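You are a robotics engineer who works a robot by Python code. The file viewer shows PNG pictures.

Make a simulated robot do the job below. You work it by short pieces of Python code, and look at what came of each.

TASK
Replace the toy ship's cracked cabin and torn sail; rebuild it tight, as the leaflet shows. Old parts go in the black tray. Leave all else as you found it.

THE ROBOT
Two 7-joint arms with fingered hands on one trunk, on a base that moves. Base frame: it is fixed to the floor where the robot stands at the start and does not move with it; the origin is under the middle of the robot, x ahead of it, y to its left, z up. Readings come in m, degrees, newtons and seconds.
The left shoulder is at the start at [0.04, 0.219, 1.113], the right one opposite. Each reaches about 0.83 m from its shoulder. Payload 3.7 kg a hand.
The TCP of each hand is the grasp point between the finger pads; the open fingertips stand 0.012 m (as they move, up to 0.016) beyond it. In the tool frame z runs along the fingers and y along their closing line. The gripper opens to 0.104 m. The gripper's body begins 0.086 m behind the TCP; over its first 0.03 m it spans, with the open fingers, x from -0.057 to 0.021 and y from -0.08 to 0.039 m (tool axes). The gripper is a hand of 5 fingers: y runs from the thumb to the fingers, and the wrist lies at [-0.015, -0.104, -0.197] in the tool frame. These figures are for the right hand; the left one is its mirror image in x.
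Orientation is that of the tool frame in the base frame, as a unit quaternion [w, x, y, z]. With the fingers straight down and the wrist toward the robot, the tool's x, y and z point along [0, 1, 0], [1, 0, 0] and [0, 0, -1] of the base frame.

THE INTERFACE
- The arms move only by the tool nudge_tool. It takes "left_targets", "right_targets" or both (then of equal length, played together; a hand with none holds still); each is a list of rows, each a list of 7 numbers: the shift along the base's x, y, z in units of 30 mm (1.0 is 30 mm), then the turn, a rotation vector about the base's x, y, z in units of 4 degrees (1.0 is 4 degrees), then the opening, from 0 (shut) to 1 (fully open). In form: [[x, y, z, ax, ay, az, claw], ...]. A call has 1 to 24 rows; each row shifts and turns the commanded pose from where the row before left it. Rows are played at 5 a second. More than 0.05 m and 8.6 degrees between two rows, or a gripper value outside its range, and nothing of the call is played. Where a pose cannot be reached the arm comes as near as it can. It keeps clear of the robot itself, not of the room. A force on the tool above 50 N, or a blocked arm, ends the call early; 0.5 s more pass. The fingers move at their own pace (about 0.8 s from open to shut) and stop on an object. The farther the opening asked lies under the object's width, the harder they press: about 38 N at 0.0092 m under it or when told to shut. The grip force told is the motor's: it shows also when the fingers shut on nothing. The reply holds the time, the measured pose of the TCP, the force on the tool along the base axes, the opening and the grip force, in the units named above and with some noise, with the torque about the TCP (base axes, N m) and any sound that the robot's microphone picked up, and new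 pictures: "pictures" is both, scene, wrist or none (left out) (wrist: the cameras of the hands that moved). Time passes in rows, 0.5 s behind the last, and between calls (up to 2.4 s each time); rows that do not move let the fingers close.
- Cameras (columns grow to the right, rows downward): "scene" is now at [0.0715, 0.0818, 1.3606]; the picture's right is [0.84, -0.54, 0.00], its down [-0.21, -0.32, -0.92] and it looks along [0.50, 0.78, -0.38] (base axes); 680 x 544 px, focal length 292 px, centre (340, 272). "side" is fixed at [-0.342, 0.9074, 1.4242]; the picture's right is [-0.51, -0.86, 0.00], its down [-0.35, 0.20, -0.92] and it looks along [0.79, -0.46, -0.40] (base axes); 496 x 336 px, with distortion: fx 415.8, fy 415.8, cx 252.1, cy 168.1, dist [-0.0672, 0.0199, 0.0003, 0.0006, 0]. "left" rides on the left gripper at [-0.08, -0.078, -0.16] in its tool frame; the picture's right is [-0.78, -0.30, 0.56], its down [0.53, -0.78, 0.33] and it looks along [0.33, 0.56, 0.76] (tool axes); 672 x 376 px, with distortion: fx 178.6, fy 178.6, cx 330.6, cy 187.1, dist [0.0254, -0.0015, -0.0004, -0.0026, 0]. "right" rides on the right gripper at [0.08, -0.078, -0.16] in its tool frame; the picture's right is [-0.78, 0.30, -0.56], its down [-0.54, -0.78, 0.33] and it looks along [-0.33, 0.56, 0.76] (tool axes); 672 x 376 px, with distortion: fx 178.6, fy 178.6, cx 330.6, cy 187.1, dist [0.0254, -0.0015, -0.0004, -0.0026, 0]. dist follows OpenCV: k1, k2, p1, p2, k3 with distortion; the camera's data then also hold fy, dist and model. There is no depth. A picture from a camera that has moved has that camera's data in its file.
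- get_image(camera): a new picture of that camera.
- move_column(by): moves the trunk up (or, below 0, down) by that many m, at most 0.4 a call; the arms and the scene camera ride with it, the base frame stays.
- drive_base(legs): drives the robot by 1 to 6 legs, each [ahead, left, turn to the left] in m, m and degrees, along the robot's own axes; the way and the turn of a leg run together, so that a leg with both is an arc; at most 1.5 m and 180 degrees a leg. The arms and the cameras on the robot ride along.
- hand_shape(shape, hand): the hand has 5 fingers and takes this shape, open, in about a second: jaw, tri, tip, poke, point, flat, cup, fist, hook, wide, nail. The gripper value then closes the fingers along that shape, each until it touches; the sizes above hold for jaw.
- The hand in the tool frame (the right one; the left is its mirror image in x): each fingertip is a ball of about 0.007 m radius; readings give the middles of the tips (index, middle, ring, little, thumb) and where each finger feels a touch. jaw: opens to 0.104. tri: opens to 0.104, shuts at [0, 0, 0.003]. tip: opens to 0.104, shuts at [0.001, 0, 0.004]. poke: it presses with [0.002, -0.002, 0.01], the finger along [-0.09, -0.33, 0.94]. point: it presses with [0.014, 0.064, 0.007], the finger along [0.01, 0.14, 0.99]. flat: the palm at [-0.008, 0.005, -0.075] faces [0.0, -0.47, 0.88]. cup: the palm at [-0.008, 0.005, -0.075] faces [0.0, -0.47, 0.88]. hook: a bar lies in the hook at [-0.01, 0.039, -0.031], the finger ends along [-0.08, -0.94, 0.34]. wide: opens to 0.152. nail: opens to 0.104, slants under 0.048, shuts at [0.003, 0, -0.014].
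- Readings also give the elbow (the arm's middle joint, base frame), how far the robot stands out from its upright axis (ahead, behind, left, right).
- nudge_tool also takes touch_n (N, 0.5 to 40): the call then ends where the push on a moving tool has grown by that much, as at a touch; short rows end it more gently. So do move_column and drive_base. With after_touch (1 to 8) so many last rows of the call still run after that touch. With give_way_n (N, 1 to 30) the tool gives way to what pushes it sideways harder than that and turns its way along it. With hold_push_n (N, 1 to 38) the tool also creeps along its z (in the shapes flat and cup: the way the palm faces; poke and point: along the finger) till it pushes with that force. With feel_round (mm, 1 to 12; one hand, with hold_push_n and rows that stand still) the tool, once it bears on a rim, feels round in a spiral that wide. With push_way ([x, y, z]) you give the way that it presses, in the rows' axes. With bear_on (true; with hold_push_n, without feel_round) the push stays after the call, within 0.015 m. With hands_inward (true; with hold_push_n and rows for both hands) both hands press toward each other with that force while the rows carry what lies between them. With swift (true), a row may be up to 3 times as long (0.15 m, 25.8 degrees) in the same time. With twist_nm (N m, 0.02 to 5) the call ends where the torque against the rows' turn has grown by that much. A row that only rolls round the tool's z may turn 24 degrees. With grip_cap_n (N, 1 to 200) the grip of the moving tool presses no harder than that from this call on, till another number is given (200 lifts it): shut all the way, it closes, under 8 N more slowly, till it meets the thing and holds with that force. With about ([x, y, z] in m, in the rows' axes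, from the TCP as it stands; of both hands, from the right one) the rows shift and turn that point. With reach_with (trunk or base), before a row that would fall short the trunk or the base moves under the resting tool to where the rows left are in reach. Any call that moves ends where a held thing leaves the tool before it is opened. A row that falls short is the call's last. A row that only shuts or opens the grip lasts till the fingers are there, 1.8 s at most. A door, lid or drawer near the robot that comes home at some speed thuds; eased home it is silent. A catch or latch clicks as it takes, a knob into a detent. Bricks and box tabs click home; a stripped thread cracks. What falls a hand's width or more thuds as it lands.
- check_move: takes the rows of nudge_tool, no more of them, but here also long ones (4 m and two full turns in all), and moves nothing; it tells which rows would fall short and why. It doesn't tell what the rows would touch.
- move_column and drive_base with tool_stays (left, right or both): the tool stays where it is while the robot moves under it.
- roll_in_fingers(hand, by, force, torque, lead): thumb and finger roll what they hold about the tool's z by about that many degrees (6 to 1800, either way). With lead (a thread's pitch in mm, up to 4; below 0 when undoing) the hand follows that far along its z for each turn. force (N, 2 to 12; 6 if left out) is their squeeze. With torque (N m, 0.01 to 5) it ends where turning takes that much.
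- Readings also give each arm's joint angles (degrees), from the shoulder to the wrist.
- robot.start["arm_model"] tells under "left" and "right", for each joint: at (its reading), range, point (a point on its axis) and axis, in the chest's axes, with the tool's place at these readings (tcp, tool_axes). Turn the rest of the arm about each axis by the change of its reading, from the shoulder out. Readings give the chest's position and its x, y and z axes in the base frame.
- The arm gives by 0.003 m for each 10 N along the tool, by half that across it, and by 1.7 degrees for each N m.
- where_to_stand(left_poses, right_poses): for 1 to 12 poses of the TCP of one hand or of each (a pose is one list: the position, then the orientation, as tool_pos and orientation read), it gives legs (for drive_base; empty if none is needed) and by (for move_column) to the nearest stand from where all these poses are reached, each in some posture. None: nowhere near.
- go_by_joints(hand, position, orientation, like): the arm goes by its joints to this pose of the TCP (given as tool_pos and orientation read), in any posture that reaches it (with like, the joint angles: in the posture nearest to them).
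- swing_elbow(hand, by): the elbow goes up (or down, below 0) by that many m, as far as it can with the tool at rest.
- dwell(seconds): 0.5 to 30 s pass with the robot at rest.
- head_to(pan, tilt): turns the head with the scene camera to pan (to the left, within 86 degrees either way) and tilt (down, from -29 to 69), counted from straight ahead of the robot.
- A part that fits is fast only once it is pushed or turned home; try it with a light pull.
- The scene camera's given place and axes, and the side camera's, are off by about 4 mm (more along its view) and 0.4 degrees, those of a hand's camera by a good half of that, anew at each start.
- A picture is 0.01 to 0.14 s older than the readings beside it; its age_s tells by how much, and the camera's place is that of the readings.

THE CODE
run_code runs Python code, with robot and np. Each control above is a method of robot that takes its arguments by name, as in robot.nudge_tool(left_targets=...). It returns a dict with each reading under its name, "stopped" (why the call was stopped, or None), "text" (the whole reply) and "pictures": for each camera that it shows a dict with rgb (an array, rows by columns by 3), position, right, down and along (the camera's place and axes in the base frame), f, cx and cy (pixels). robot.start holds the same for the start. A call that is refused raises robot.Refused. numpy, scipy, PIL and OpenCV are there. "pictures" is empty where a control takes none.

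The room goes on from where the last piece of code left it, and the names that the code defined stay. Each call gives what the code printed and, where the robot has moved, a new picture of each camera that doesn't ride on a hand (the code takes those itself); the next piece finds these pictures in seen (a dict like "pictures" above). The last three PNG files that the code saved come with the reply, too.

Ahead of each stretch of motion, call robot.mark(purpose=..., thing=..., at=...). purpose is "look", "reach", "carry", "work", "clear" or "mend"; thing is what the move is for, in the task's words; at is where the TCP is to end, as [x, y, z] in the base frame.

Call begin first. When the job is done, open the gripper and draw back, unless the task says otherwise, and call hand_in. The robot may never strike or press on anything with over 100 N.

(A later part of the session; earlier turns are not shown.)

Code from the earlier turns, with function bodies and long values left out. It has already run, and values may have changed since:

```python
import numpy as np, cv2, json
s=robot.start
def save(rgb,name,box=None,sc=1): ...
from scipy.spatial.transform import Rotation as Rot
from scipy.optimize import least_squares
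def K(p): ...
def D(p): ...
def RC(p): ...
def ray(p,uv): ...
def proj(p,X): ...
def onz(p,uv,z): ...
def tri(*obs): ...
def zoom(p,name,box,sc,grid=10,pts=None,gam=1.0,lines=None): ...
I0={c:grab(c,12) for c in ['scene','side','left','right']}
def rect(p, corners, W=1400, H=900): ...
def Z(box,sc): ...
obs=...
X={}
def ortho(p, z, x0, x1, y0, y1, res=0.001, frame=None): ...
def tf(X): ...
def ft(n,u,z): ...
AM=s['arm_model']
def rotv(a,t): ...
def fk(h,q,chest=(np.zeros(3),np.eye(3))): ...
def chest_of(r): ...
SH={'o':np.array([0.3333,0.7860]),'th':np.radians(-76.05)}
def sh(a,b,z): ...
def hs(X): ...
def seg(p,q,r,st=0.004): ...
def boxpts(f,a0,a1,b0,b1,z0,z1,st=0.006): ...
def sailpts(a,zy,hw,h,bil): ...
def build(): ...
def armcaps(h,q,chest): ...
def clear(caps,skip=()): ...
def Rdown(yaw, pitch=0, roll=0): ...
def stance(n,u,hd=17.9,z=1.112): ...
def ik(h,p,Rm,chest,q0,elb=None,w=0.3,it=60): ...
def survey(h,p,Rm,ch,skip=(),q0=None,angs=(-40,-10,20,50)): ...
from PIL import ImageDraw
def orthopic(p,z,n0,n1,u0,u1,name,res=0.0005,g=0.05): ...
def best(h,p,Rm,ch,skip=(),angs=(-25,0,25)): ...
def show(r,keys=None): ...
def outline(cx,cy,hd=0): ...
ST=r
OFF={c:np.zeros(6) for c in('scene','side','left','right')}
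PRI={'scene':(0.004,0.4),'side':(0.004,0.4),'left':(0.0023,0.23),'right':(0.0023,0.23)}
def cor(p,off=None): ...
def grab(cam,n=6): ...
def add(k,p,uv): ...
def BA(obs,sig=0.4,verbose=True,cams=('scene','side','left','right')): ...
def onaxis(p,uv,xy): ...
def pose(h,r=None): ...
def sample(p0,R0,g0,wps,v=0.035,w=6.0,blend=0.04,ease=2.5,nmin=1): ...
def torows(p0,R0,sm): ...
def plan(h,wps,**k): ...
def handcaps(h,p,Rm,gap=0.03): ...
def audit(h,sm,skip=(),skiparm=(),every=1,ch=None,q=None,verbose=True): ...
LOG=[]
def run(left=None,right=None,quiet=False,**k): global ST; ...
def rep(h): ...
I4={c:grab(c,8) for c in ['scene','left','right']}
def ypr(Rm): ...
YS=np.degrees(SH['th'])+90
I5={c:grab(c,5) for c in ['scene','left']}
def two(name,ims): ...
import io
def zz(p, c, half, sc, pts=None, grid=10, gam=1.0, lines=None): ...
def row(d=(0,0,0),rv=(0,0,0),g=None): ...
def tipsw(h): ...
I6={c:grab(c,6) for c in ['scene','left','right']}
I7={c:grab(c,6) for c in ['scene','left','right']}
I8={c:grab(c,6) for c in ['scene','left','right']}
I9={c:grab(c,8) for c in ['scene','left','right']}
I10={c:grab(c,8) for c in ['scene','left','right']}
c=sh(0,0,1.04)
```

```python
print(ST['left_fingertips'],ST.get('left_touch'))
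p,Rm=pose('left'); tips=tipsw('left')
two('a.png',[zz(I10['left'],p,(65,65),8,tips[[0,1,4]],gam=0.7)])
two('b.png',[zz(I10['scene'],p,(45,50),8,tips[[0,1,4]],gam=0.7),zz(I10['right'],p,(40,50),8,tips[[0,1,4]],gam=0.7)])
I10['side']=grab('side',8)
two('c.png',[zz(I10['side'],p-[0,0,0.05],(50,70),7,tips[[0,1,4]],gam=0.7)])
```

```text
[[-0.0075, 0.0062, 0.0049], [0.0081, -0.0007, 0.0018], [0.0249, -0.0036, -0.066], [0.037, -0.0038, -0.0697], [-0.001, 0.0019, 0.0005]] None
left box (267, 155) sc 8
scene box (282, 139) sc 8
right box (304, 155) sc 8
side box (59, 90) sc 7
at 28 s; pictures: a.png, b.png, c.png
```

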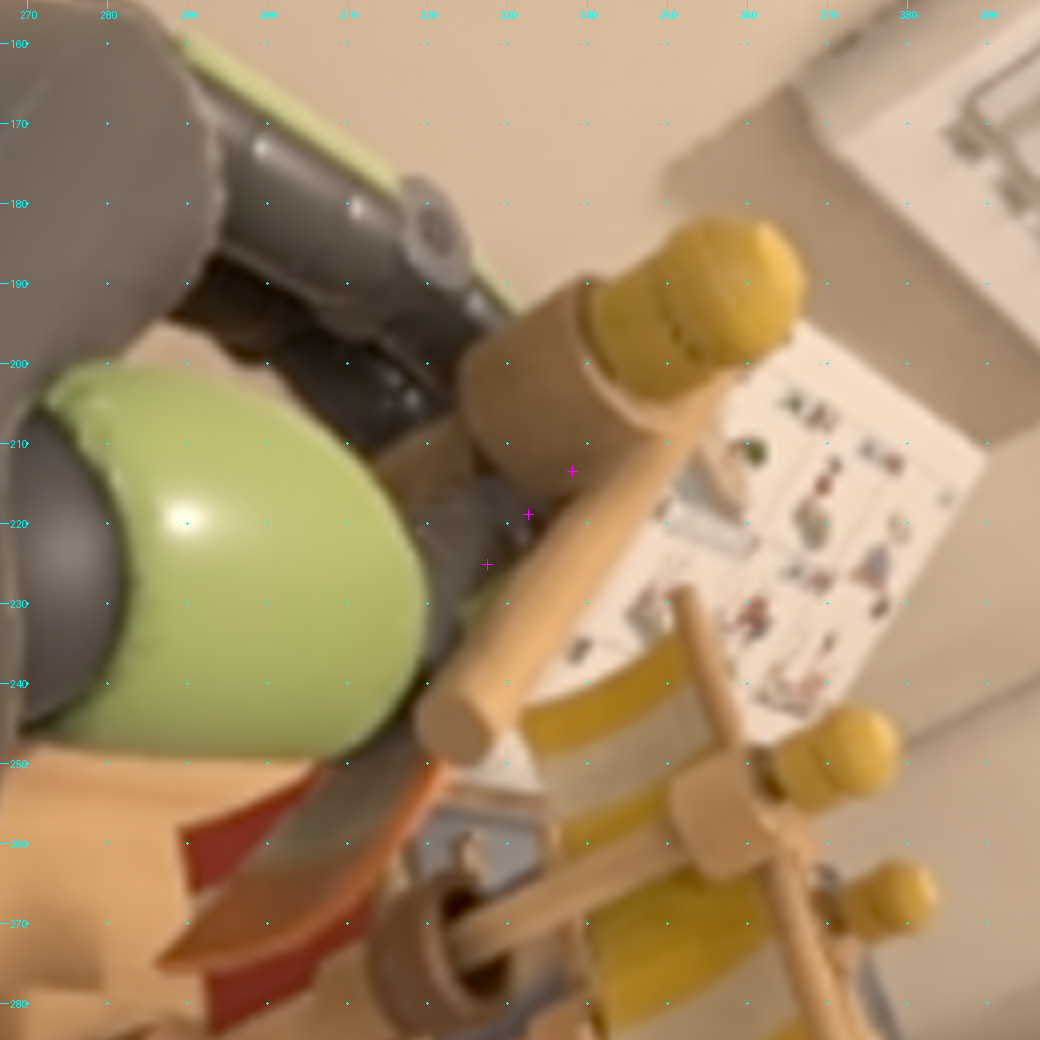

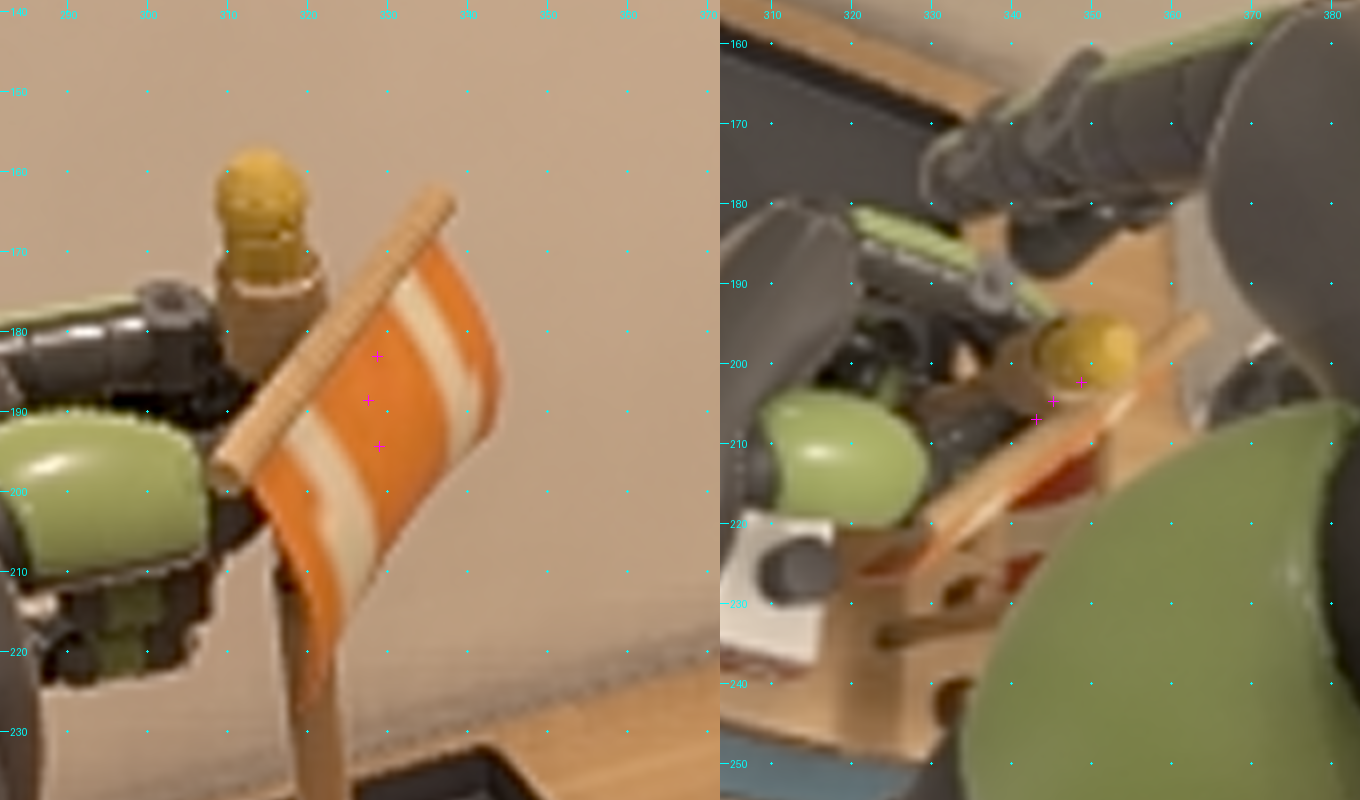

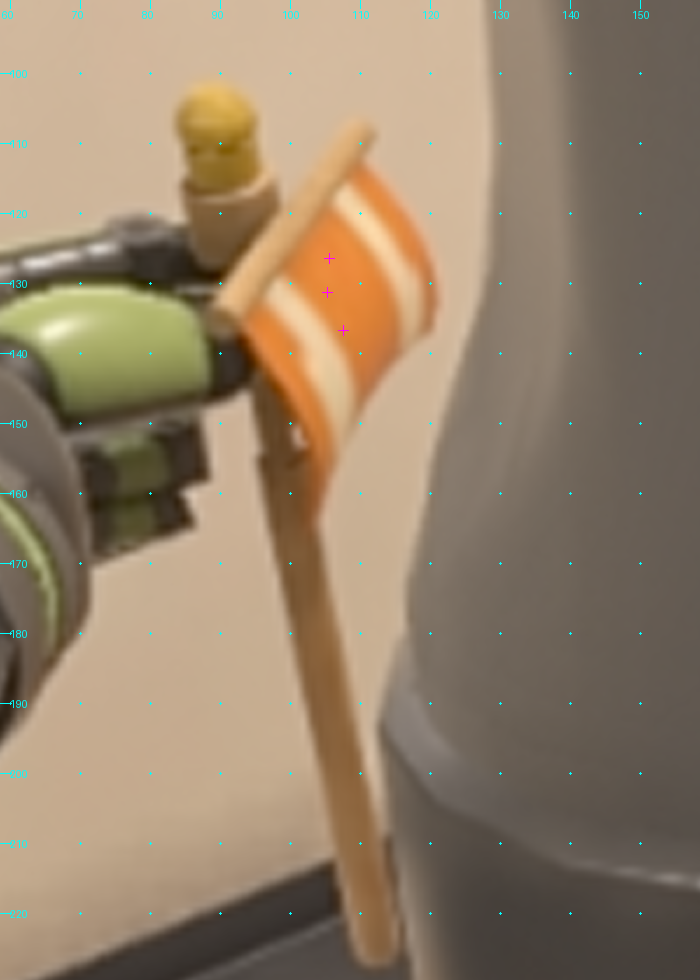

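```python
def T3(*o):
    P_,e=tri(*[(cor(p),np.array(uv,float)) for p,uv in o]); print('  ',P_,'ship',hs(P_),[x.tolist() for x in e]); return P_
cap=T3((I10['left'],Z((267,155),8)(728,292)),(I10['scene'],Z((282,139),8)(261,194)),(I10['right'],Z((304,155),8)(1100-720,351)),(I10['side'],Z((59,90),7)(217,124)))
foot=T3((I10['scene'],Z((286,201),7)(276,474)),(I10['side'],Z((59,90),7)(373,953)))
print(np.linalg.norm(cap-foot))
ys=T3((I10['left'],Z((267,155),8)(452,728)),(I10['scene'],Z((282,139),8)(228,473)),(I10['side'],Z((59,90),7)(224,316)))
yp=T3((I10['right'],Z((304,155),8)(1205-720,322)),(I10['scene'],Z((282,139),8)(441,196)),(I10['side'],Z((59,90),7)(366,126)))
hole=onz(cor(I10['scene']),Z((286,201),7)(324,597),0.984); print(hs(hole))
```

```text
[0.3234 0.8074 1.2513] ship [-0.0264 -0.0051  1.2513] [[0.7, 0.6], [-0.4, 0.6], [0.1, -0.4], [0.1, -0.2]]
   [0.3562 0.7959 1.0175] ship [-0.0074  0.024   1.0175] [[-0.4, -0.1], [0.5, 0.0]]
0.23638413557123616
   [0.2784 0.8188 1.2203] ship [-0.0484 -0.0459  1.2203] [[2.0, -0.8], [-0.5, 0.1], [0.1, 0.8]]
   [0.3615 0.7682 1.2354] ship [0.0209 0.0225 1.2354] [[0.0, 0.1], [0.1, -0.3], [-0.1, 0.3]]
[-0.0005  0.001   0.984 ]
at 28 s; pictures: none, as the robot has not moved
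```

```python
p0,R0=pose('left'); a0=hs(p0)
LC=ft(0.34,1.12,1.17); RL=Rdown(YS+22,0,88)
sm,rows=plan('left',[(sh(a0[0]-0.02,0.03,1.211),R0,0,0.014),(sh(-0.14,0.015,1.212),R0,0,0.028),(LC,RL,0)],v=0.034,blend=0.03,ease=3.5)
audit('left',sm); print(len(rows))
robot.mark(purpose='carry',thing='rear mast of the toy ship',at=[float(v) for v in LC])
if len(rows)<=24:
    run(left=rows)
    I11={c:grab(c,8) for c in ['scene','left','right']}
    two('a.png',[zz(I11['left'],pose('left')[0],(65,65),5,gam=0.7),zz(I11['right'],sh(0,0,0.99),(35,35),9)])
```

```text
left 23 rows; hand (0.051, 'middle', 'mizzen', 0) arm (0.181, 'fore2', 'mizzen', 0) ikerr 0.0561 q [-27   8  99 142 127 -84  55] elbow [0.06 1.16 0.93]
23
left t 31.3 p [0.243  0.9768 1.203 ] ship [-0.2102 -0.0422  1.203 ] ypr [25.18  0.26 88.3 ] F [0.0, -0.4, 0.6] T [0.02, 0.0, -0.04] gap 0.0 grip 14.1 q [29.3, 64.5, -23.7, 143.8, 21.5, -42.5, 143.0] elb [0.345 1.303 1.087]
  extra {'left_touch': [[-0.0156, 0.0125, -0.0188], [0.0086, -0.001, 0.0031], None, None, [-0.0027, 0.0, -0.0198]], 'left hand out of reach, approached as far as the arm can': 'row 12 (row 12: joint 4 at its end (1 is at the shoulder); short by 0.017 m and 1.0 degrees)'}
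left box (266, 154) sc 5
right box (267, 188) sc 9
at 32 s; pictures: scene, side, a.png
```

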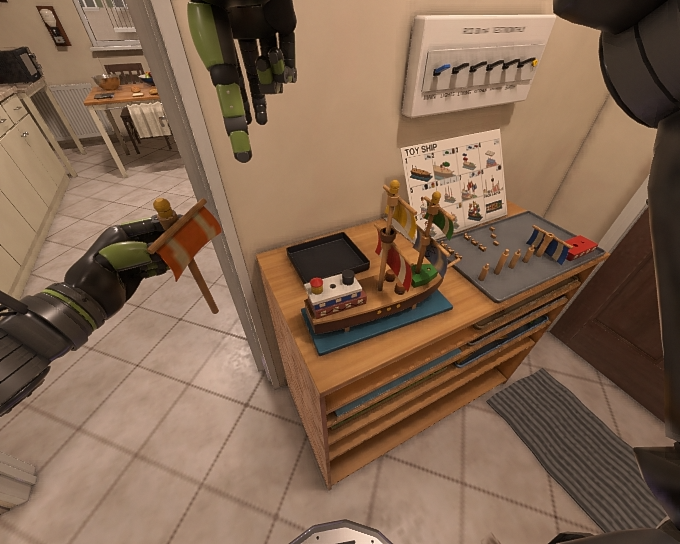

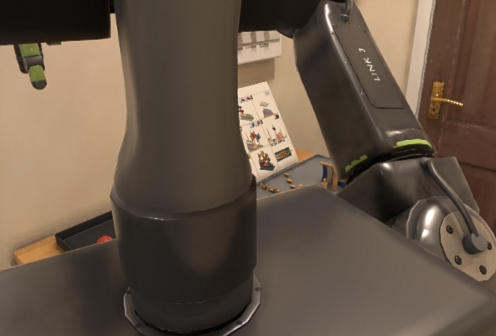

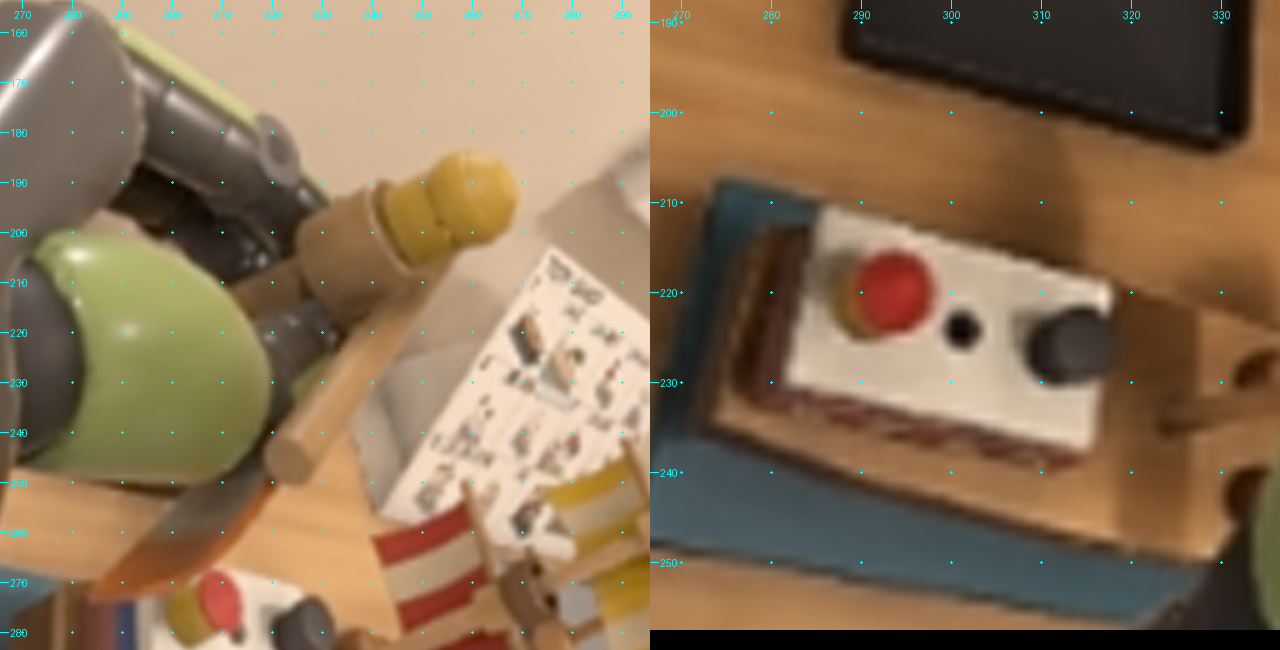

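```python
def audit(h,sm,skip=(),skiparm=(),ch=None,q=None,verbose=True):
    q=np.array(ST[h+'_joint angles']) if q is None else q; ch=chest_of(ST) if ch is None else ch; wh=(9,);wa=(9,);emax=0;qs=[]
    for i,(p,Rm,g) in enumerate(sm):
        q,er=ik(h,p,Rm,ch,q,it=25); emax=max(emax,er); qs.append(q)
        a=clear(handcaps(h,p,Rm,g*0.104),skip)+(i,); b=clear(armcaps(h,q,ch),skiparm)+(i,)
        if a[0]<wh[0]: wh=a
        if b[0]<wa[0]: wa=b
    rg=np.array(AM[h]['range']); mg=np.minimum(np.array(qs)-rg[:,0],rg[:,1]-np.array(qs)).min(0)
    if verbose: print(h,len(sm),'rows; hand',wh,'arm',wa,'ikerr %.4f'%emax,'q',np.round(q).astype(int),'margin',np.round(mg).astype(int),'elbow',np.round(tf(fk(h,q,ch)[2][3]),2))
    audit.q=q
    return emax<0.003 and wh[0]>0 and wa[0]>0
GONE={'mizzen'}
def build2():
    return {k:v for k,v in build().items() if k not in GONE}
OB=build2()
LC=ft(0.35,1.21,1.17); RL=Rdown(YS+25,0,88)
smL,rowsL=plan('left',[(ft(0.535,1.10,1.19),Rdown(YS+16,0,88),0),(LC,RL,0)],v=0.028,blend=0.07,ease=3.5)
audit('left',smL)
c11=Z((267,188),9); R11=I11['right']
print('lantern top',hs(onz(cor(R11),c11(893-650,291),1.012)),'hole',hs(onz(cor(R11),c11(962-650,330),0.984)),'funnel',hs(onz(cor(R11),c11(1080-650,343),1.006)))
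RLa=Rdown(YS-25,0,0)
smR,rowsR=plan('right',[(sh(-0.05,-0.02,1.17),Rdown(YS-22),0.6),(sh(-0.035,0,1.065),RLa,0.46)],v=0.025,ease=3)
audit('right',smR)
for yw in (-20,-11,0,14):
    survey('right',ft(0.47,0.30,0.87),Rdown(yw),chest_of(ST),('table',),angs=(0,25))
```

```text
left 20 rows; hand (0.24, 'middle', 'lantern', 0) arm (0.372, 'fore2', 'cabins', 0) ikerr 0.0070 q [-25  16 103 129 123 -89  53] margin [41 39 44  2 41 26 40] elbow [0.08 1.2  0.93]
lantern top [-0.0384 -0.0013  1.012 ] hole [-0.0011 -0.0002  0.984 ] funnel [ 0.0326 -0.0006  1.006 ]
right 15 rows; hand (0.043, 'middle', 'lantern', 14) arm (0.123, 'fore', 'main', 14) ikerr 0.0000 q [ 108   18 -101   97 -111   83  -88] margin [38 32 46 47 53 14 65] elbow [0.29 0.48 1.29]
   0 [  62   63  -76   88 -134   55 -122] 0.0 L 0.47 [0.09 0.34 1.13] (0.069, 'fore2', 'bluesail')
   25 [  96   59 -125   88 -127   41 -107] 0.0 L 0.47 [0.12 0.34 1.21] (0.069, 'fore2', 'bluesail')
   hand (-0.008, 'cam', 'bluesail')
   0 [  61   64  -74   87 -128   49 -135] 0.0 L 0.47 [0.08 0.34 1.13] (0.083, 'fore2', 'bluesail')
   25 [  96   61 -125   87 -121   34 -120] 0.0 L 0.47 [0.11 0.33 1.21] (0.083, 'fore2', 'bluesail')
   hand (0.009, 'cam', 'bluesail')
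   0 [  60   65  -73   84 -117   44 -154] 0.0 L 0.48 [0.08 0.34 1.13] (0.099, 'fore2', 'bluesail')
   25 [  96   62 -124   84 -108   28 -142] 0.0 L 0.48 [0.11 0.33 1.21] (0.099, 'fore2', 'bluesail')
   hand (0.02, 'knuck', 'hull')
   0 [  94   65 -121   81  -93   26 -170] 0.023 L 0.50 [0.09 0.33 1.2 ] (0.123, 'fore2', 'bluesail')
   25 [  94   65 -121   81  -94   26 -170] 0.021 L 0.50 [0.1  0.33 1.2 ] (0.122, 'fore2', 'bluesail')
   hand (0.022, 'knuck', 'hull')
at 32 s; pictures: none, as the robot has not moved
```

```python
for n_,u_,z_,yw in [(0.42,1.02,1.42,YS+12),(0.40,1.06,1.42,YS+16),(0.44,1.0,1.43,YS+12)]:
    smL,rowsL=plan('left',[(ft(0.51,0.93,1.32),Rdown(YS+11,0,88),0),(ft(n_,u_,z_),Rdown(yw,0,88),0)],v=0.024,blend=0.07,ease=3.5)
    audit('left',smL)
    ch2=(chest_of(ST)[0]+ft(0,-0.65,0),chest_of(ST)[1])
    print([clear(armcaps('left',audit.q,(chest_of(ST)[0]+ft(0,-d,0),chest_of(ST)[1])))for d in (0.5,0.65,0.8)])
```

```text
left 17 rows; hand (0.24, 'middle', 'lantern', 0) arm (0.326, 'upper', 'table', 5) ikerr 0.0098 q [  76   45   27  134   88 -113  120] margin [ 86  43 119   2  76   2  40] elbow [0.45 1.21 1.17]
[(0.115, 'upper', 'lantern'), (-0.009, 'upper', 'main'), (-0.012, 'upper', 'green')]
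left 18 rows; hand (0.24, 'middle', 'lantern', 0) arm (0.332, 'upper', 'table', 5) ikerr 0.0098 q [  74   54   34  132   95 -113  121] margin [ 86  44 113   2  69   2  40] elbow [0.42 1.26 1.17]
[(0.146, 'upper', 'lantern'), (0.043, 'upper', 'main'), (0.019, 'upper', 'main')]
left 16 rows; hand (0.24, 'middle', 'lantern', 0) arm (0.331, 'upper', 'table', 5) ikerr 0.0098 q [  78   41   22  132   81 -113  118] margin [ 86  44 123   2  83   2  40] elbow [0.46 1.19 1.17]
[(0.098, 'upper', 'main'), (-0.033, 'upper', 'main'), (-0.01, 'upper', 'green')]
at 32 s; pictures: none, as the robot has not moved
```

```python
for n_,u_,z_,yw in [(0.46,1.30,1.16,65),(0.44,1.33,1.15,75),(0.42,1.28,1.12,60)]:
    smL,rowsL=plan('left',[(ft(0.565,1.02,1.19),Rdown(38,0,88),0),(ft(n_,u_,z_),Rdown(yw,0,88),0)],v=0.03,blend=0.08,ease=3.5)
    audit('left',smL)
    print([clear(armcaps('left',audit.q,(chest_of(ST)[0]+ft(0,-d,0),chest_of(ST)[1])))for d in (0.5,0.65,0.8)])
```

```text
left 20 rows; hand (0.239, 'middle', 'lantern', 0) arm (0.372, 'fore2', 'cabins', 0) ikerr 0.0070 q [-18  20  92 126  90 -71  58] margin [48 43 55  2 74 44 39] elbow [0.13 1.21 0.93]
[(0.23, 'fore', 'table'), (0.228, 'fore', 'table'), (0.199, 'fore2', 'main')]
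left 21 rows; hand (0.239, 'middle', 'lantern', 0) arm (0.372, 'fore2', 'cabins', 0) ikerr 0.0070 q [-19  16  96 129  85 -68  59] margin [47 39 51  2 79 47 39] elbow [0.11 1.19 0.92]
[(0.245, 'fore', 'table'), (0.244, 'fore', 'table'), (0.22, 'fore2', 'main')]
left 20 rows; hand (0.239, 'middle', 'lantern', 0) arm (0.372, 'fore2', 'cabins', 0) ikerr 0.0070 q [-23  11  94 126 102 -72  46] margin [43 34 53  2 62 43 39] elbow [0.08 1.17 0.92]
[(0.252, 'upper', 'main'), (0.255, 'upper', 'green'), (0.221, 'fore2', 'main')]
at 32 s; pictures: none, as the robot has not moved
```

```python
LC=ft(0.46,1.30,1.16); RL=Rdown(65,0,88)
smL,rowsL=plan('left',[(ft(0.565,1.02,1.19),Rdown(38,0,88),0),(LC,RL,0)],v=0.03,blend=0.08,ease=3.5)
RLa=Rdown(2,0,0)
smR,rowsR=plan('right',[(sh(-0.05,-0.02,1.17),Rdown(1),0.6),(sh(-0.035,0,1.055),RLa,0.44)],v=0.022,ease=3)
rowsR=[row(g=1.0)]*(len(rowsL)-len(rowsR))+rowsR
ok=audit('right',smR); t=robot.check_move(left_targets=rowsL,right_targets=rowsR)['text']; print(t)
if ok and 'every row is in reach' in t:
    robot.mark(purpose='reach',thing='lantern on the cabin roof',at=[float(v) for v in sh(-0.035,0,1.0)])
    run(left=rowsL,right=rowsR)
    I12={c:grab(c,8) for c in ['scene','left','right']}
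    two('a.png',[zz(I12['left'],pose('left')[0],(55,65),5,gam=0.7),zz(I12['right'],sh(-0.02,0,0.99),(55,50),7,[sh(-0.035,0,1.017),sh(0,0,0.984),X['roof_ss'],X['roof_bs'],X['roof_sp']])])
```

```text
right 17 rows; hand (0.034, 'middle', 'lantern', 16) arm (0.111, 'fore2', 'main', 16) ikerr 0.0000 q [ 105   22  -99  100 -113   75 -100] margin [38 32 48 44 51 14 65] elbow [0.28 0.46 1.28]
every row is in reach
left fingertips at the last pose, as now bent (base frame): [[0.042, 1.383, 1.168], [0.037, 1.378, 1.15], [-0.026, 1.403, 1.138], [-0.03, 1.404, 1.126], [0.037, 1.382, 1.161]]
right fingertips at the last pose, as now bent (base frame): [[0.382, 0.826, 1.054], [0.383, 0.809, 1.053], [0.318, 0.791, 1.112], [0.317, 0.779, 1.118], [0.264, 0.814, 1.055]]
left t 37.3 p [0.0364 1.3797 1.1603] ship [-0.6511 -0.1454  1.1603] ypr [64.92 -0.22 87.89] F [-0.4, 0.1, 0.7] T [0.0, 0.01, 0.0] gap 0.0 grip 9.3 q [-47.5, 20.8, 86.0, 127.0, 104.4, -42.2, 54.3] elb [0.011 1.254 1.014]
  extra {'left_touch': [[-0.0161, 0.0131, -0.0179], None, None, None, None]}
right t 37.3 p [0.3244 0.8172 1.057 ] ship [-0.0357 -0.0017  1.057 ] ypr [2.11 0.16 0.17] F [-0.1, 0.4, -0.8] T [-0.01, -0.01, -0.02] gap 0.0459 grip 0.0 q [105.9, 22.5, -100.2, 99.9, -112.8, 74.9, -99.8] elb [0.278 0.456 1.281]
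  extra {'left_touch': [[-0.0161, 0.0131, -0.0179], None, None, None, None]}
left box (276, 153) sc 5
right box (254, 181) sc 7
at 37 s; pictures: scene, side, a.png
```

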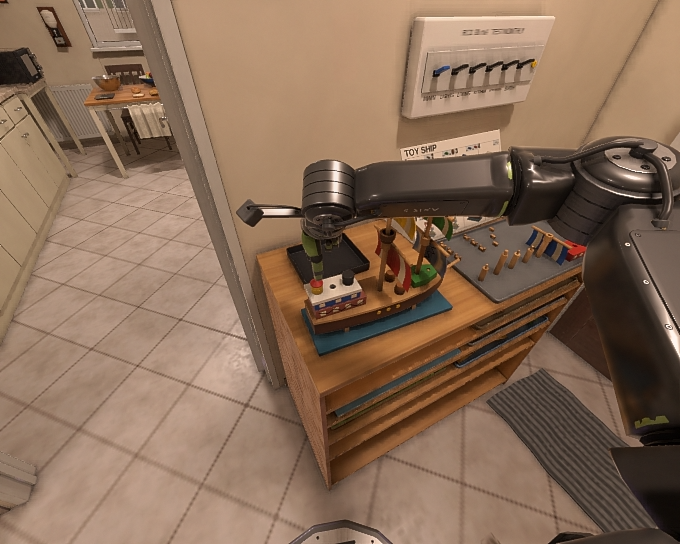

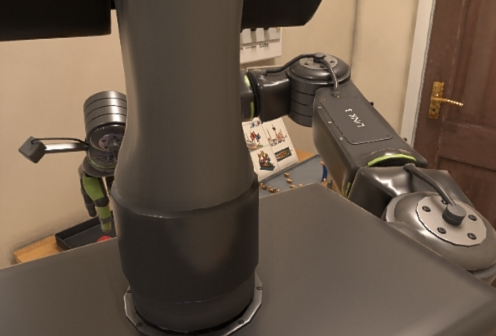

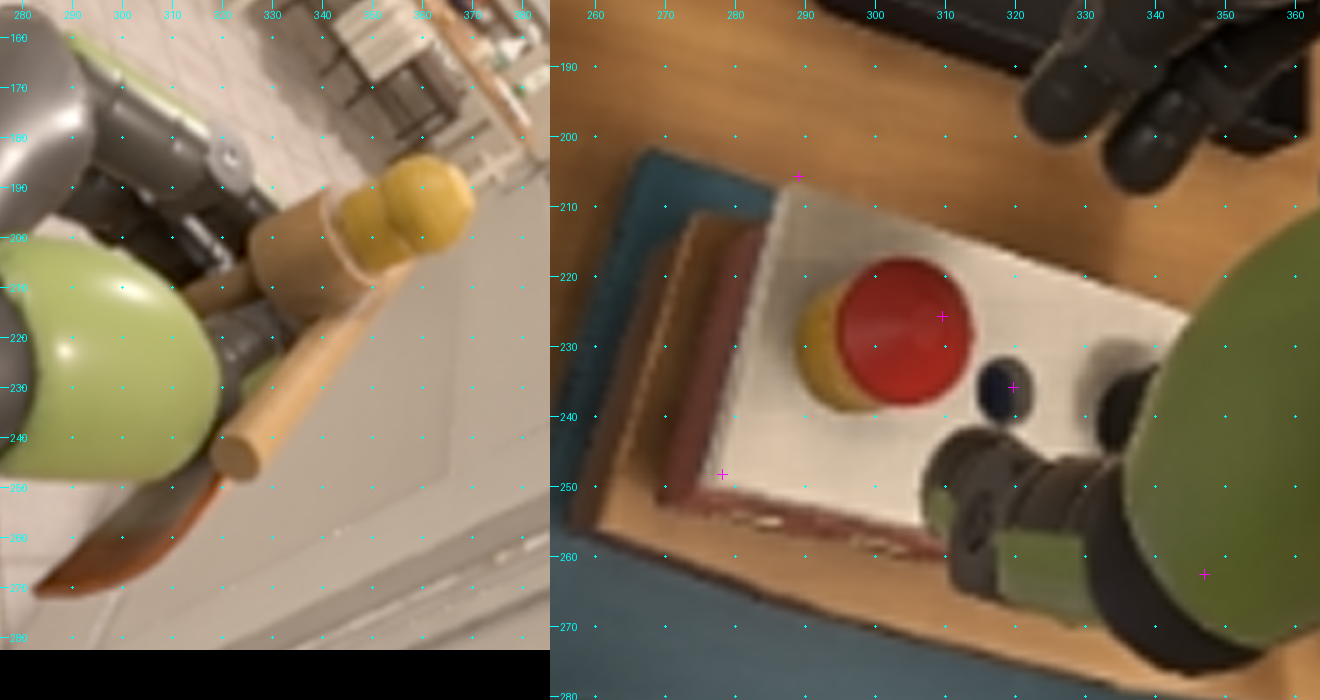

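```python
from scipy.ndimage import map_coordinates, gaussian_filter
def fimg(p):
    if '_f' not in p: p['_f']=gaussian_filter(np.asarray(p['rgb'],np.float32),(0.4,0.4,0))
    return p['_f']
def c_line(A,B,n=14,t0=0.1,t1=0.9):
    t=np.linspace(t0,t1,n)[:,None]; A=np.array(A,float);B=np.array(B,float); return A+t*(B-A),np.tile(B-A,(n,1))
def frame_of(ax):
    ax=np.array(ax,float)/np.linalg.norm(ax); e1=np.array([1.,0,0]) if abs(ax[0])<0.9 else np.array([0,1.,0]); e1=e1-ax*(e1@ax); e1/=np.linalg.norm(e1); return e1,np.cross(ax,e1),ax
def c_circ(Cc,r,cam,a0=-180,a1=180,n=24,ax=(0,0,1)):
    # angle 0 points toward the camera, positive = counter-clockwise about the axis
    ax=np.array(ax,float)/np.linalg.norm(ax); e1=cam-np.array(Cc); e1=e1-ax*(e1@ax); e1/=np.linalg.norm(e1); e2=np.cross(ax,e1)
    t=np.radians(a0+(a1-a0)*(np.arange(n)+.5)/n)[:,None]; return Cc+r*(np.cos(t)*e1+np.sin(t)*e2),-np.sin(t)*e1+np.cos(t)*e2
def c_sil(A,B,r,cam,side,n=6):
    A=np.array(A,float);B=np.array(B,float); ax=(B-A)/np.linalg.norm(B-A); e1=cam-A; e1=e1-ax*(e1@ax); d=np.linalg.norm(e1); e1/=d; e2=np.cross(ax,e1)
    o=r*(e1*r/d+side*e2*np.sqrt(1-(r/d)**2)); return c_line(A+o,B+o,n,0,1)
def c_sph(Cc,r,cam,a0=-180,a1=180,n=16):
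    # angle 0 = up
    v=np.array(Cc)-cam; d=np.linalg.norm(v); v/=d; e1=np.array([0,0,1.])-v*v[2]; e1/=np.linalg.norm(e1); e2=np.cross(v,e1)
    t=np.radians(a0+(a1-a0)*(np.arange(n)+.5)/n)[:,None]; return Cc-v*r*r/d+r*np.sqrt(1-(r/d)**2)*(np.cos(t)*e1+np.sin(t)*e2),-np.sin(t)*e1+np.cos(t)*e2
def cat(*cs): return np.vstack([c[0] for c in cs]),np.vstack([c[1] for c in cs])
def search(p,q,Pt,Tg,rad):
    uv=proj(q,Pt).reshape(-1,2); t=proj(q,Pt+Tg/np.linalg.norm(Tg,axis=1)[:,None]*1e-4).reshape(-1,2)-uv; t/=np.linalg.norm(t,axis=1)[:,None]+1e-12; nr=np.c_[-t[:,1],t[:,0]]
    ss=np.arange(-rad-0.75,rad+0.76,0.125); f=fimg(p); prof=0
    for o in(-0.6,0,0.6):
        xy=uv[:,None,:]+ss[None,:,None]*nr[:,None,:]+o*t[:,None,:]
        prof=prof+np.stack([map_coordinates(f[...,c],[xy[...,1],xy[...,0]],order=3,mode='nearest',prefilter=False) for c in range(3)],-1)/3
    g=np.linalg.norm(prof[:,8:]-prof[:,:-8],axis=-1); sg=ss[4:-4]
    i=np.argmax(g*np.exp(-0.5*(sg/(rad*1.3))**2),1)
    for _ in range(6):
        ii=np.clip(i,1,len(sg)-2); ar=np.arange(len(i)); i=np.where(g[ar,ii+1]>g[ar,ii],ii+1,np.where(g[ar,ii-1]>g[ar,ii],ii-1,ii))
    ok=(i>0)&(i<len(sg)-1); ii=np.clip(i,1,len(sg)-2); a,b,c=g[ar,ii-1],g[ar,ii],g[ar,ii+1]
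    sh_=sg[ii]+0.125*np.clip(0.5*(a-c)/np.minimum(a-2*b+c,-1e-6),-1,1)
    return uv+nr*sh_[:,None],nr,ok*np.clip((b-3)/12,0,1)
def efit(views,x0,prior,rads=(3,2,1.3),sig=0.25,dpos=0.0,masks=None,verbose=True):
    # views: list of (picture, fn(x,campos)->(pts,tangents)); prior: sd per parameter
    x0=np.array(x0,float); prior=np.array(prior,float); nv=len(views); n=len(x0); y=np.r_[x0,np.zeros(3*nv if dpos else 0)]
    base=[cor(p) for p,_ in views]
    def cam(y,i):
        if not dpos: return base[i]
        q=dict(base[i]); q['position']=q['position']+y[n+3*i:n+3*i+3]; return q
    for rad in rads:
        M=[]
        for i,(p,fn) in enumerate(views):
            q=cam(y,i); m,nr,w=search(p,q,*fn(y[:n],q['position']),rad)
            if p.get('_mask') is not None: w=w*~p['_mask'][np.clip(np.round(m[:,1]).astype(int),0,p['_mask'].shape[0]-1),np.clip(np.round(m[:,0]).astype(int),0,p['_mask'].shape[1]-1)]
            M.append((m,nr,w))
        def f(y):
            e=[]
            for i,(p,fn) in enumerate(views):
                q=cam(y,i); uv=proj(q,fn(y[:n],q['position'])[0]).reshape(-1,2); m,nr,w=M[i]; r_=((uv-m)*nr).sum(1)/sig
                e.append(w*np.sign(r_)*np.sqrt(2*np.log1p(r_**2/2)))
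            return np.concatenate(e+[(y[:n]-x0)/prior]+([y[n:]/dpos] if dpos else []))
        r=least_squares(f,y,x_scale=np.r_[np.minimum(prior,np.maximum(prior*0.2,1e-4)),np.full(len(y)-n,5e-4)],diff_step=None); y=r.x
    sdv=np.sqrt(np.diag(np.linalg.inv(r.jac.T@r.jac)))[:n]
    efit.M=M; efit.y=y; efit.cams=[cam(y,i) for i in range(nv)]; efit.views=views; efit.x=y[:n]
    if verbose:
        o=[]
        for i,(p,fn) in enumerate(views):
            q=efit.cams[i]; m,nr,w=M[i]; r_=((proj(q,fn(y[:n],q['position'])[0]).reshape(-1,2)-m)*nr).sum(1); o.append('%s %d/%d med %.2f'%(p['cam'],((w>0.3)&(abs(r_)<0.6)).sum(),len(w),np.median(abs(r_[w>0.3]))))
        print('fit:',o)
    return y[:n],sdv
def eshow(i,sc=8,mg=8,gam=0.8):
    p,fn=efit.views[i]; q=efit.cams[i]; uv=proj(q,fn(efit.x,q['position'])[0]).reshape(-1,2); m,nr,w=efit.M[i]
    x0,y0=(uv.min(0)-mg).astype(int); x1,y1=(uv.max(0)+mg).astype(int); sc=min(sc,700/(x1-x0),700/(y1-y0))
    b=io.BytesIO(); b.name='x.png'; im=zoom(p,b,(x0,y0,x1,y1),sc,grid=0,gam=gam); d=ImageDraw.Draw(im)
    for u,mm,ww in zip(uv,m,w):
        Xx,Y=(u-[x0,y0]+.5)*sc-.5; d.ellipse([Xx-1.3,Y-1.3,Xx+1.3,Y+1.3],fill=(0,255,0) if ww>0.3 and np.linalg.norm(u-mm)<0.6 else (255,0,255))
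    return im
def handmask(p,grow=2):
    # green/black thumb and palm region of a hand camera picture, by a polygon
    m=np.zeros(p['rgb'].shape[:2],np.uint8); return m
def setmask(p,*polys):
    m=np.zeros(p['rgb'].shape[:2],np.uint8)
    for P_ in polys: cv2.fillPoly(m,[np.round(np.array(P_)).astype(np.int32)],1)
    p['_mask']=m>0
def loc(x):
    # x: a,b,z,yaw(rad) in ship frame -> function of part coordinates
    c,s_=np.cos(x[3]),np.sin(x[3]); return lambda a,b,z: sh(x[0]+a*c-b*s_,x[1]+a*s_+b*c,x[2]+z)
def roofmodel(edges):
    def fn(x,cam):
        T=loc(x); hl,hw,rh=x[4],x[5],x[6]; cs=[]
        if 'p' in edges: cs.append(c_line(T(-hl,hw,0),T(hl,hw,0),16,*edges['p']))
        if 's' in edges: cs.append(c_line(T(-hl,-hw,0),T(hl,-hw,0),16,*edges['s']))
        if 'a' in edges: cs.append(c_line(T(-hl,-hw,0),T(-hl,hw,0),10,*edges['a']))
        if 'f' in edges: cs.append(c_line(T(hl,-hw,0),T(hl,hw,0),10,*edges['f']))
        cs.append(c_circ(T(0,0,0),rh,cam,n=14)); return cat(*cs)
    return fn
R12=I12['right']
two('a.png',[zz(R12,sh(-0.03,0,0.99),(36,32),13,grid=5)])
```

```text
right box (267, 198) sc 13
at 37 s; pictures: a.png
```

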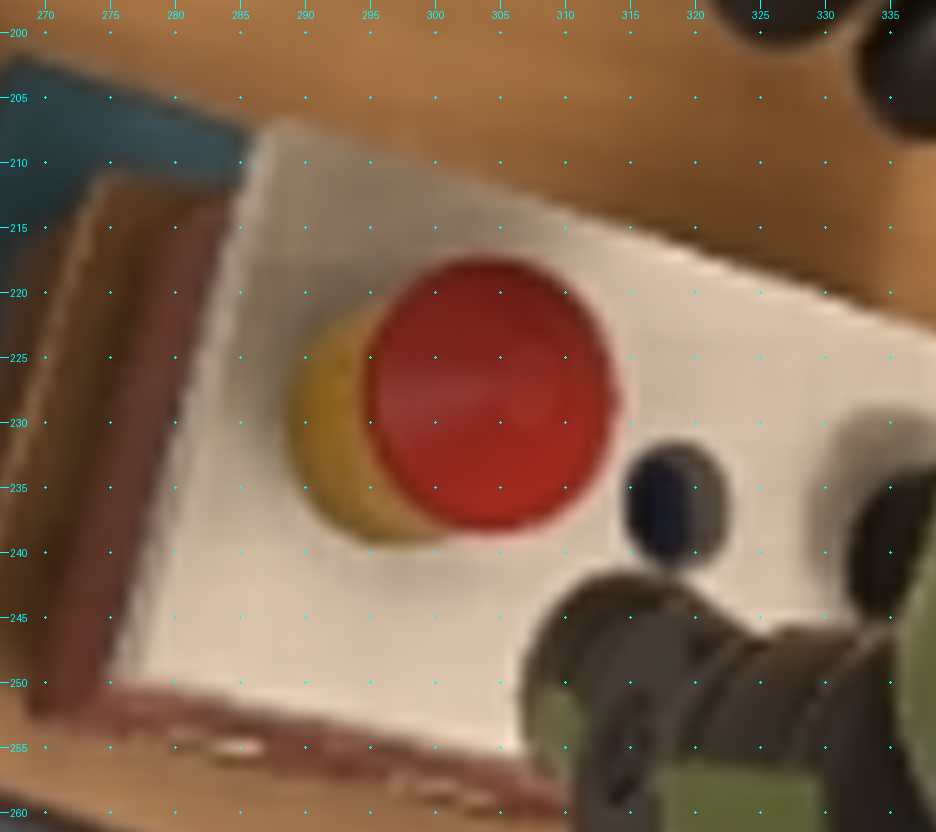

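```python
def blob(p,uv,r,dark=True):
    # sub-pixel centre of a round feature by fitting an ellipse to radial edges
    f=fimg(p); c=np.array(uv,float)
    for it in range(3):
        th=np.linspace(0,2*np.pi,32,endpoint=False); ss=np.arange(r*0.55,r*1.45+0.8,0.125); d=np.c_[np.cos(th),np.sin(th)]
        xy=c+ss[None,:,None]*d[:,None,:]; pr=np.stack([map_coordinates(f[...,k],[xy[...,1],xy[...,0]],order=3,prefilter=False) for k in range(3)],-1)
        g=np.linalg.norm(pr[:,6:]-pr[:,:-6],axis=-1); e=ss[3:-3][g.argmax(1)]; Pp=c+e[:,None]*d
        def ff(x):
            v=Pp-x[:2]; a=np.arctan2(v[:,1],v[:,0]); return np.linalg.norm(v,axis=1)-(x[2]+x[3]*np.cos(2*a)+x[4]*np.sin(2*a))
        x=least_squares(ff,np.r_[c,r,0,0],loss='cauchy',f_scale=0.2).x; c=x[:2]; r=x[2]
    return c,np.round(x[2:],2)
r12=Z((267,198),13)
for k,pp,uv,rr in [('hole',R12,r12(677,506),4.4),('hole',R11,c11(312,330),2.0),('hole',I10['scene'],Z((286,201),7)(324,597),2.5),('hole',I11['scene'],(331.8,285.7),2.5),('hole',I12['scene'],(331.8,285.7),2.5),
   ('lrim',R12,r12(490,395),10),('lrim',R11,c11(243,291),4.5),('lrim',I10['scene'],Z((286,201),7)(211,572),5.5)]:
    c,e=blob(pp,uv,rr); print(k,pp['cam'],np.round(uv,1),c,e); add(k,pp,c)
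add('roof_ss',R12,r12(140,672)); add('roof_sp',R12,r12(288,120)); add('pl_sp',R12,Z((254,181),7)(648-550,148))
add('roof_ss',R11,c11(790-650,384)); add('roof_sp',R11,c11(826-650,207)); add('roof_bs',R11,c11(1091-650,449)); add('pl_sp',R11,c11(716-650,180))
c10=Z((286,201),7); add('roof_bs',I10['scene'],c10(530,609)); add('roof_ss',I10['scene'],c10(184,716)); add('roof_sp',I10['scene'],c10(124,584))
TIPOBS=[('right',np.array(ST['right_fingertips'][0]),Z((254,181),7)(510,103)),('right',np.array(ST['right_fingertips'][1]),Z((254,181),7)(591,156)),
 ('left',np.array([-0.0081,0.0294,0.0042]),Z((300,160),9)(293,320)),('left',np.array([0.0093,0.0284,0.0043]),Z((300,160),9)(196,390))]
MOUNT={'right':(np.array([0.08,-0.078,-0.16]),None),'left':(np.array([-0.08,-0.078,-0.16]),None)}
for h,lst in(('left',[(I0,s),(I4,LOG[0]),(I5,LOG[1]),(I6,LOG[2]),(I7,LOG[3]),(I12,ST)]),('right',[(I0,s),(I4,LOG[0]),(I6,LOG[2]),(I7,LOG[3]),(I12,ST)])):
    Rs=[pose(h,r_)[1].T@RC(I[h]).T for I,r_ in lst]; MOUNT[h]=(MOUNT[h][0],Rot.from_matrix(np.array(Rs)).mean().as_matrix()); print(MOUNT[h][1].T, np.mean([pose(h,r_)[1].T@(I[h]['position']-pose(h,r_)[0]) for I,r_ in lst],0))
def toolcam(h):
    p=dict(I0[h]); p['position']=MOUNT[h][0]; p['right'],p['down'],p['along']=MOUNT[h][1].T; return p
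def BA(obs,sig=0.35,verbose=True,cams=('scene','side','left','right')):
    ks=[k for k in obs if len(obs[k])>=2]; groups={}
    for i,k in enumerate(ks):
        for p,uv in obs[k]: groups.setdefault(id(p),[p,[],[]]); groups[id(p)][1].append(i); groups[id(p)][2].append(uv)
    gl=list(groups.values()); nc=6*len(cams); nv=3*len(gl)
    x0=np.r_[np.concatenate([OFF[c] for c in cams]),np.zeros(nv),np.concatenate([tri(*[(cor(p),uv) for p,uv in obs[k]])[0] for k in ks])]
    def f(x):
        off=dict(OFF); off.update({c:x[6*i:6*i+6] for i,c in enumerate(cams)}); Pt=x[nc+nv:].reshape(-1,3); dv=x[nc:nc+nv].reshape(-1,3); e=[]
        for j,(p,ii,uv) in enumerate(gl): e.append(((proj(cor(p,off),Pt[ii]-dv[j]).reshape(-1,2)-np.array(uv))/sig).ravel())
        for h,t,uv in TIPOBS: e.append((proj(cor(toolcam(h),off),t)-uv)/0.8)
        for j,(p,ii,uv) in enumerate(gl): e.append(dv[j]/(0.0007 if p['cam']!='side' else 0.0001))
        for c in cams: e.append(off[c]/np.r_[[PRI[c][0]]*2,PRI[c][0]*1.5,[np.radians(PRI[c][1])]*3])
        return np.concatenate(e)
    r=least_squares(f,x0,loss='soft_l1',f_scale=1.5,x_scale=0.001)
    sd=np.sqrt(np.diag(np.linalg.inv(r.jac.T@r.jac)))
    for i,c in enumerate(cams):
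        OFF[c]=r.x[6*i:6*i+6]
        if verbose: print(c,np.round(OFF[c][:3]*1000,1),np.round(np.degrees(OFF[c][3:]),2),'sd',np.round(sd[6*i:6*i+3]*1000,1))
    for i,k in enumerate(ks): X[k]=r.x[nc+nv+3*i:nc+nv+3*i+3]
    if verbose: print('view shifts',[(g[0]['cam'],np.round(r.x[nc+3*j:nc+3*j+3]*1000,1).tolist()) for j,g in enumerate(gl)]); print('tips',[np.round(proj(cor(toolcam(h)),t)-uv,1) for h,t,uv in TIPOBS])
    return {k:sd[nc+nv+3*i:nc+nv+3*i+3] for i,k in enumerate(ks)}
sd=BA(obs)
for k in ['mizcap','forecap','hole','lrim','roof_ss','roof_sp','roof_bs','funnel_top','pl_ss']: print(k,hs(X[k]),np.round(sd[k]*1000,1))
```

```text
hole right [318.6 236.5] [318.59   236.3288] [ 4.45 -0.36  0.09]
hole right [301.2 224.2] [301.2359 224.244 ] [ 1.92 -0.06  0.04]
hole scene [331.9 285.9] [331.7073 285.9397] [2.6  0.39 0.03]
hole scene [331.8 285.7] [332.4123 285.6882] [ 2.54  0.42 -0.03]
hole scene [331.8 285.7] [332.2248 286.115 ] [ 2.58  0.32 -0.03]
lrim right [304.2 227.9] [304.1199 228.0173] [10.27 -0.44  0.03]
lrim right [293.6 219.9] [292.2561 220.4443] [ 5.33  0.44 -0.5 ]
lrim scene [315.7 282.3] [315.6228 281.8855] [ 5.49  1.07 -0.16]
[[-0.7758 -0.2963  0.5571]
 [ 0.5354 -0.7762  0.3328]
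 [ 0.3338  0.5565  0.7608]] [-0.0804 -0.0779 -0.1593]
[[-0.776   0.2964 -0.5568]
 [-0.535  -0.7768  0.3322]
 [-0.3341  0.5557  0.7613]] [ 0.0801 -0.0776 -0.1595]
scene [ 2.1  5.  -4.4] [0.22 0.17 0.15] sd [1.1 1.2 1.1]
side [0.9 1.8 6.7] [-0.03  0.06  0.11] sd [1.6 1.7 1.7]
left [ 1.6  0.4 -1.4] [ 0.04  0.07 -0.1 ] sd [0.8 0.7 1.1]
right [ 0.9 -0.9  2.6] [-0.15  0.1   0.04] sd [0.7 0.8 1.4]
view shifts [('side', [0.0, -0.0, -0.0]), ('scene', [-0.2, 0.1, 0.1]), ('scene', [-0.2, -0.4, 0.1]), ('right', [-0.4, 0.5, -0.1]), ('scene', [0.3, 0.5, 0.2]), ('left', [-0.5, -0.2, -0.1]), ('left', [0.9, -0.3, 0.2]), ('right', [0.2, -0.2, 0.2]), ('right', [0.2, -0.2, 0.0]), ('scene', [-0.2, 0.3, -0.2]), ('right', [0.2, -0.1, -0.1]), ('scene', [-0.0, 0.1, -0.1]), ('scene', [-0.0, 0.0, -0.1])]
tips [array([0.2, 0.2]), array([-0.2, -0.1]), array([0.2, 0.1]), array([-0. ,  0.5])]
mizcap [ 0.0004 -0.0005  1.1258] [0.7 0.7 0.8]
forecap [ 0.2187 -0.0005  1.1508] [0.9 0.9 0.9]
hole [-0.0012 -0.0005  0.9846] [1.1 0.8 1.6]
lrim [-0.0373 -0.0018  1.0097] [1.2 0.9 2.1]
roof_ss [-0.0551 -0.0291  0.9835] [0.7 0.6 0.9]
roof_sp [-0.0554  0.0283  0.9834] [1.1 0.7 1.4]
roof_bs [ 0.0543 -0.0284  0.9842] [0.8 0.7 0.9]
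funnel_top [ 0.0344 -0.0008  1.0066] [1.  0.9 1.1]
pl_ss [-0.0597 -0.0687  0.8625] [0.8 0.8 1.1]
at 37 s; pictures: none, as the robot has not moved
```

```python
SH['o']=sh(-0.0003,-0.0005,0)[:2]; OB=build2()
def lantern(x,cam):
    # a,b,z(base),r,h,rrim
    B=sh(x[0],x[1],x[2]); Tp=B+[0,0,x[4]]
    return cat(c_circ(B,x[3],cam,-75,75,14),c_circ(Tp,x[5],cam,-110,110,20))
def holem(x,cam): return c_circ(sh(x[6],x[7],x[2]),x[8],cam,n=16)
fn=lambda x,cam: cat(lantern(x,cam),holem(x,cam))
x,sd=efit([(R12,fn),(I10['scene'],fn),(R11,fn)],[-0.036,0,0.984,0.011,0.023,0.012,0,0,0.0062],[0.003,0.003,0.001,0.002,0.004,0.002,0.001,0.001,0.001],dpos=0.0005)
print(x,sd); two('a.png',[eshow(0,12),eshow(1,12),eshow(2,12)])
```

```text
fit: ['right 50/50 med 0.10', 'scene 45/50 med 0.10', 'right 43/50 med 0.16']
[-0.0354  0.0002  0.9848  0.0122  0.0216  0.0133 -0.0009  0.0003  0.0066] [0.0004 0.0004 0.0007 0.0002 0.0004 0.0001 0.0004 0.0004 0.0001]
at 37 s; pictures: a.png
```

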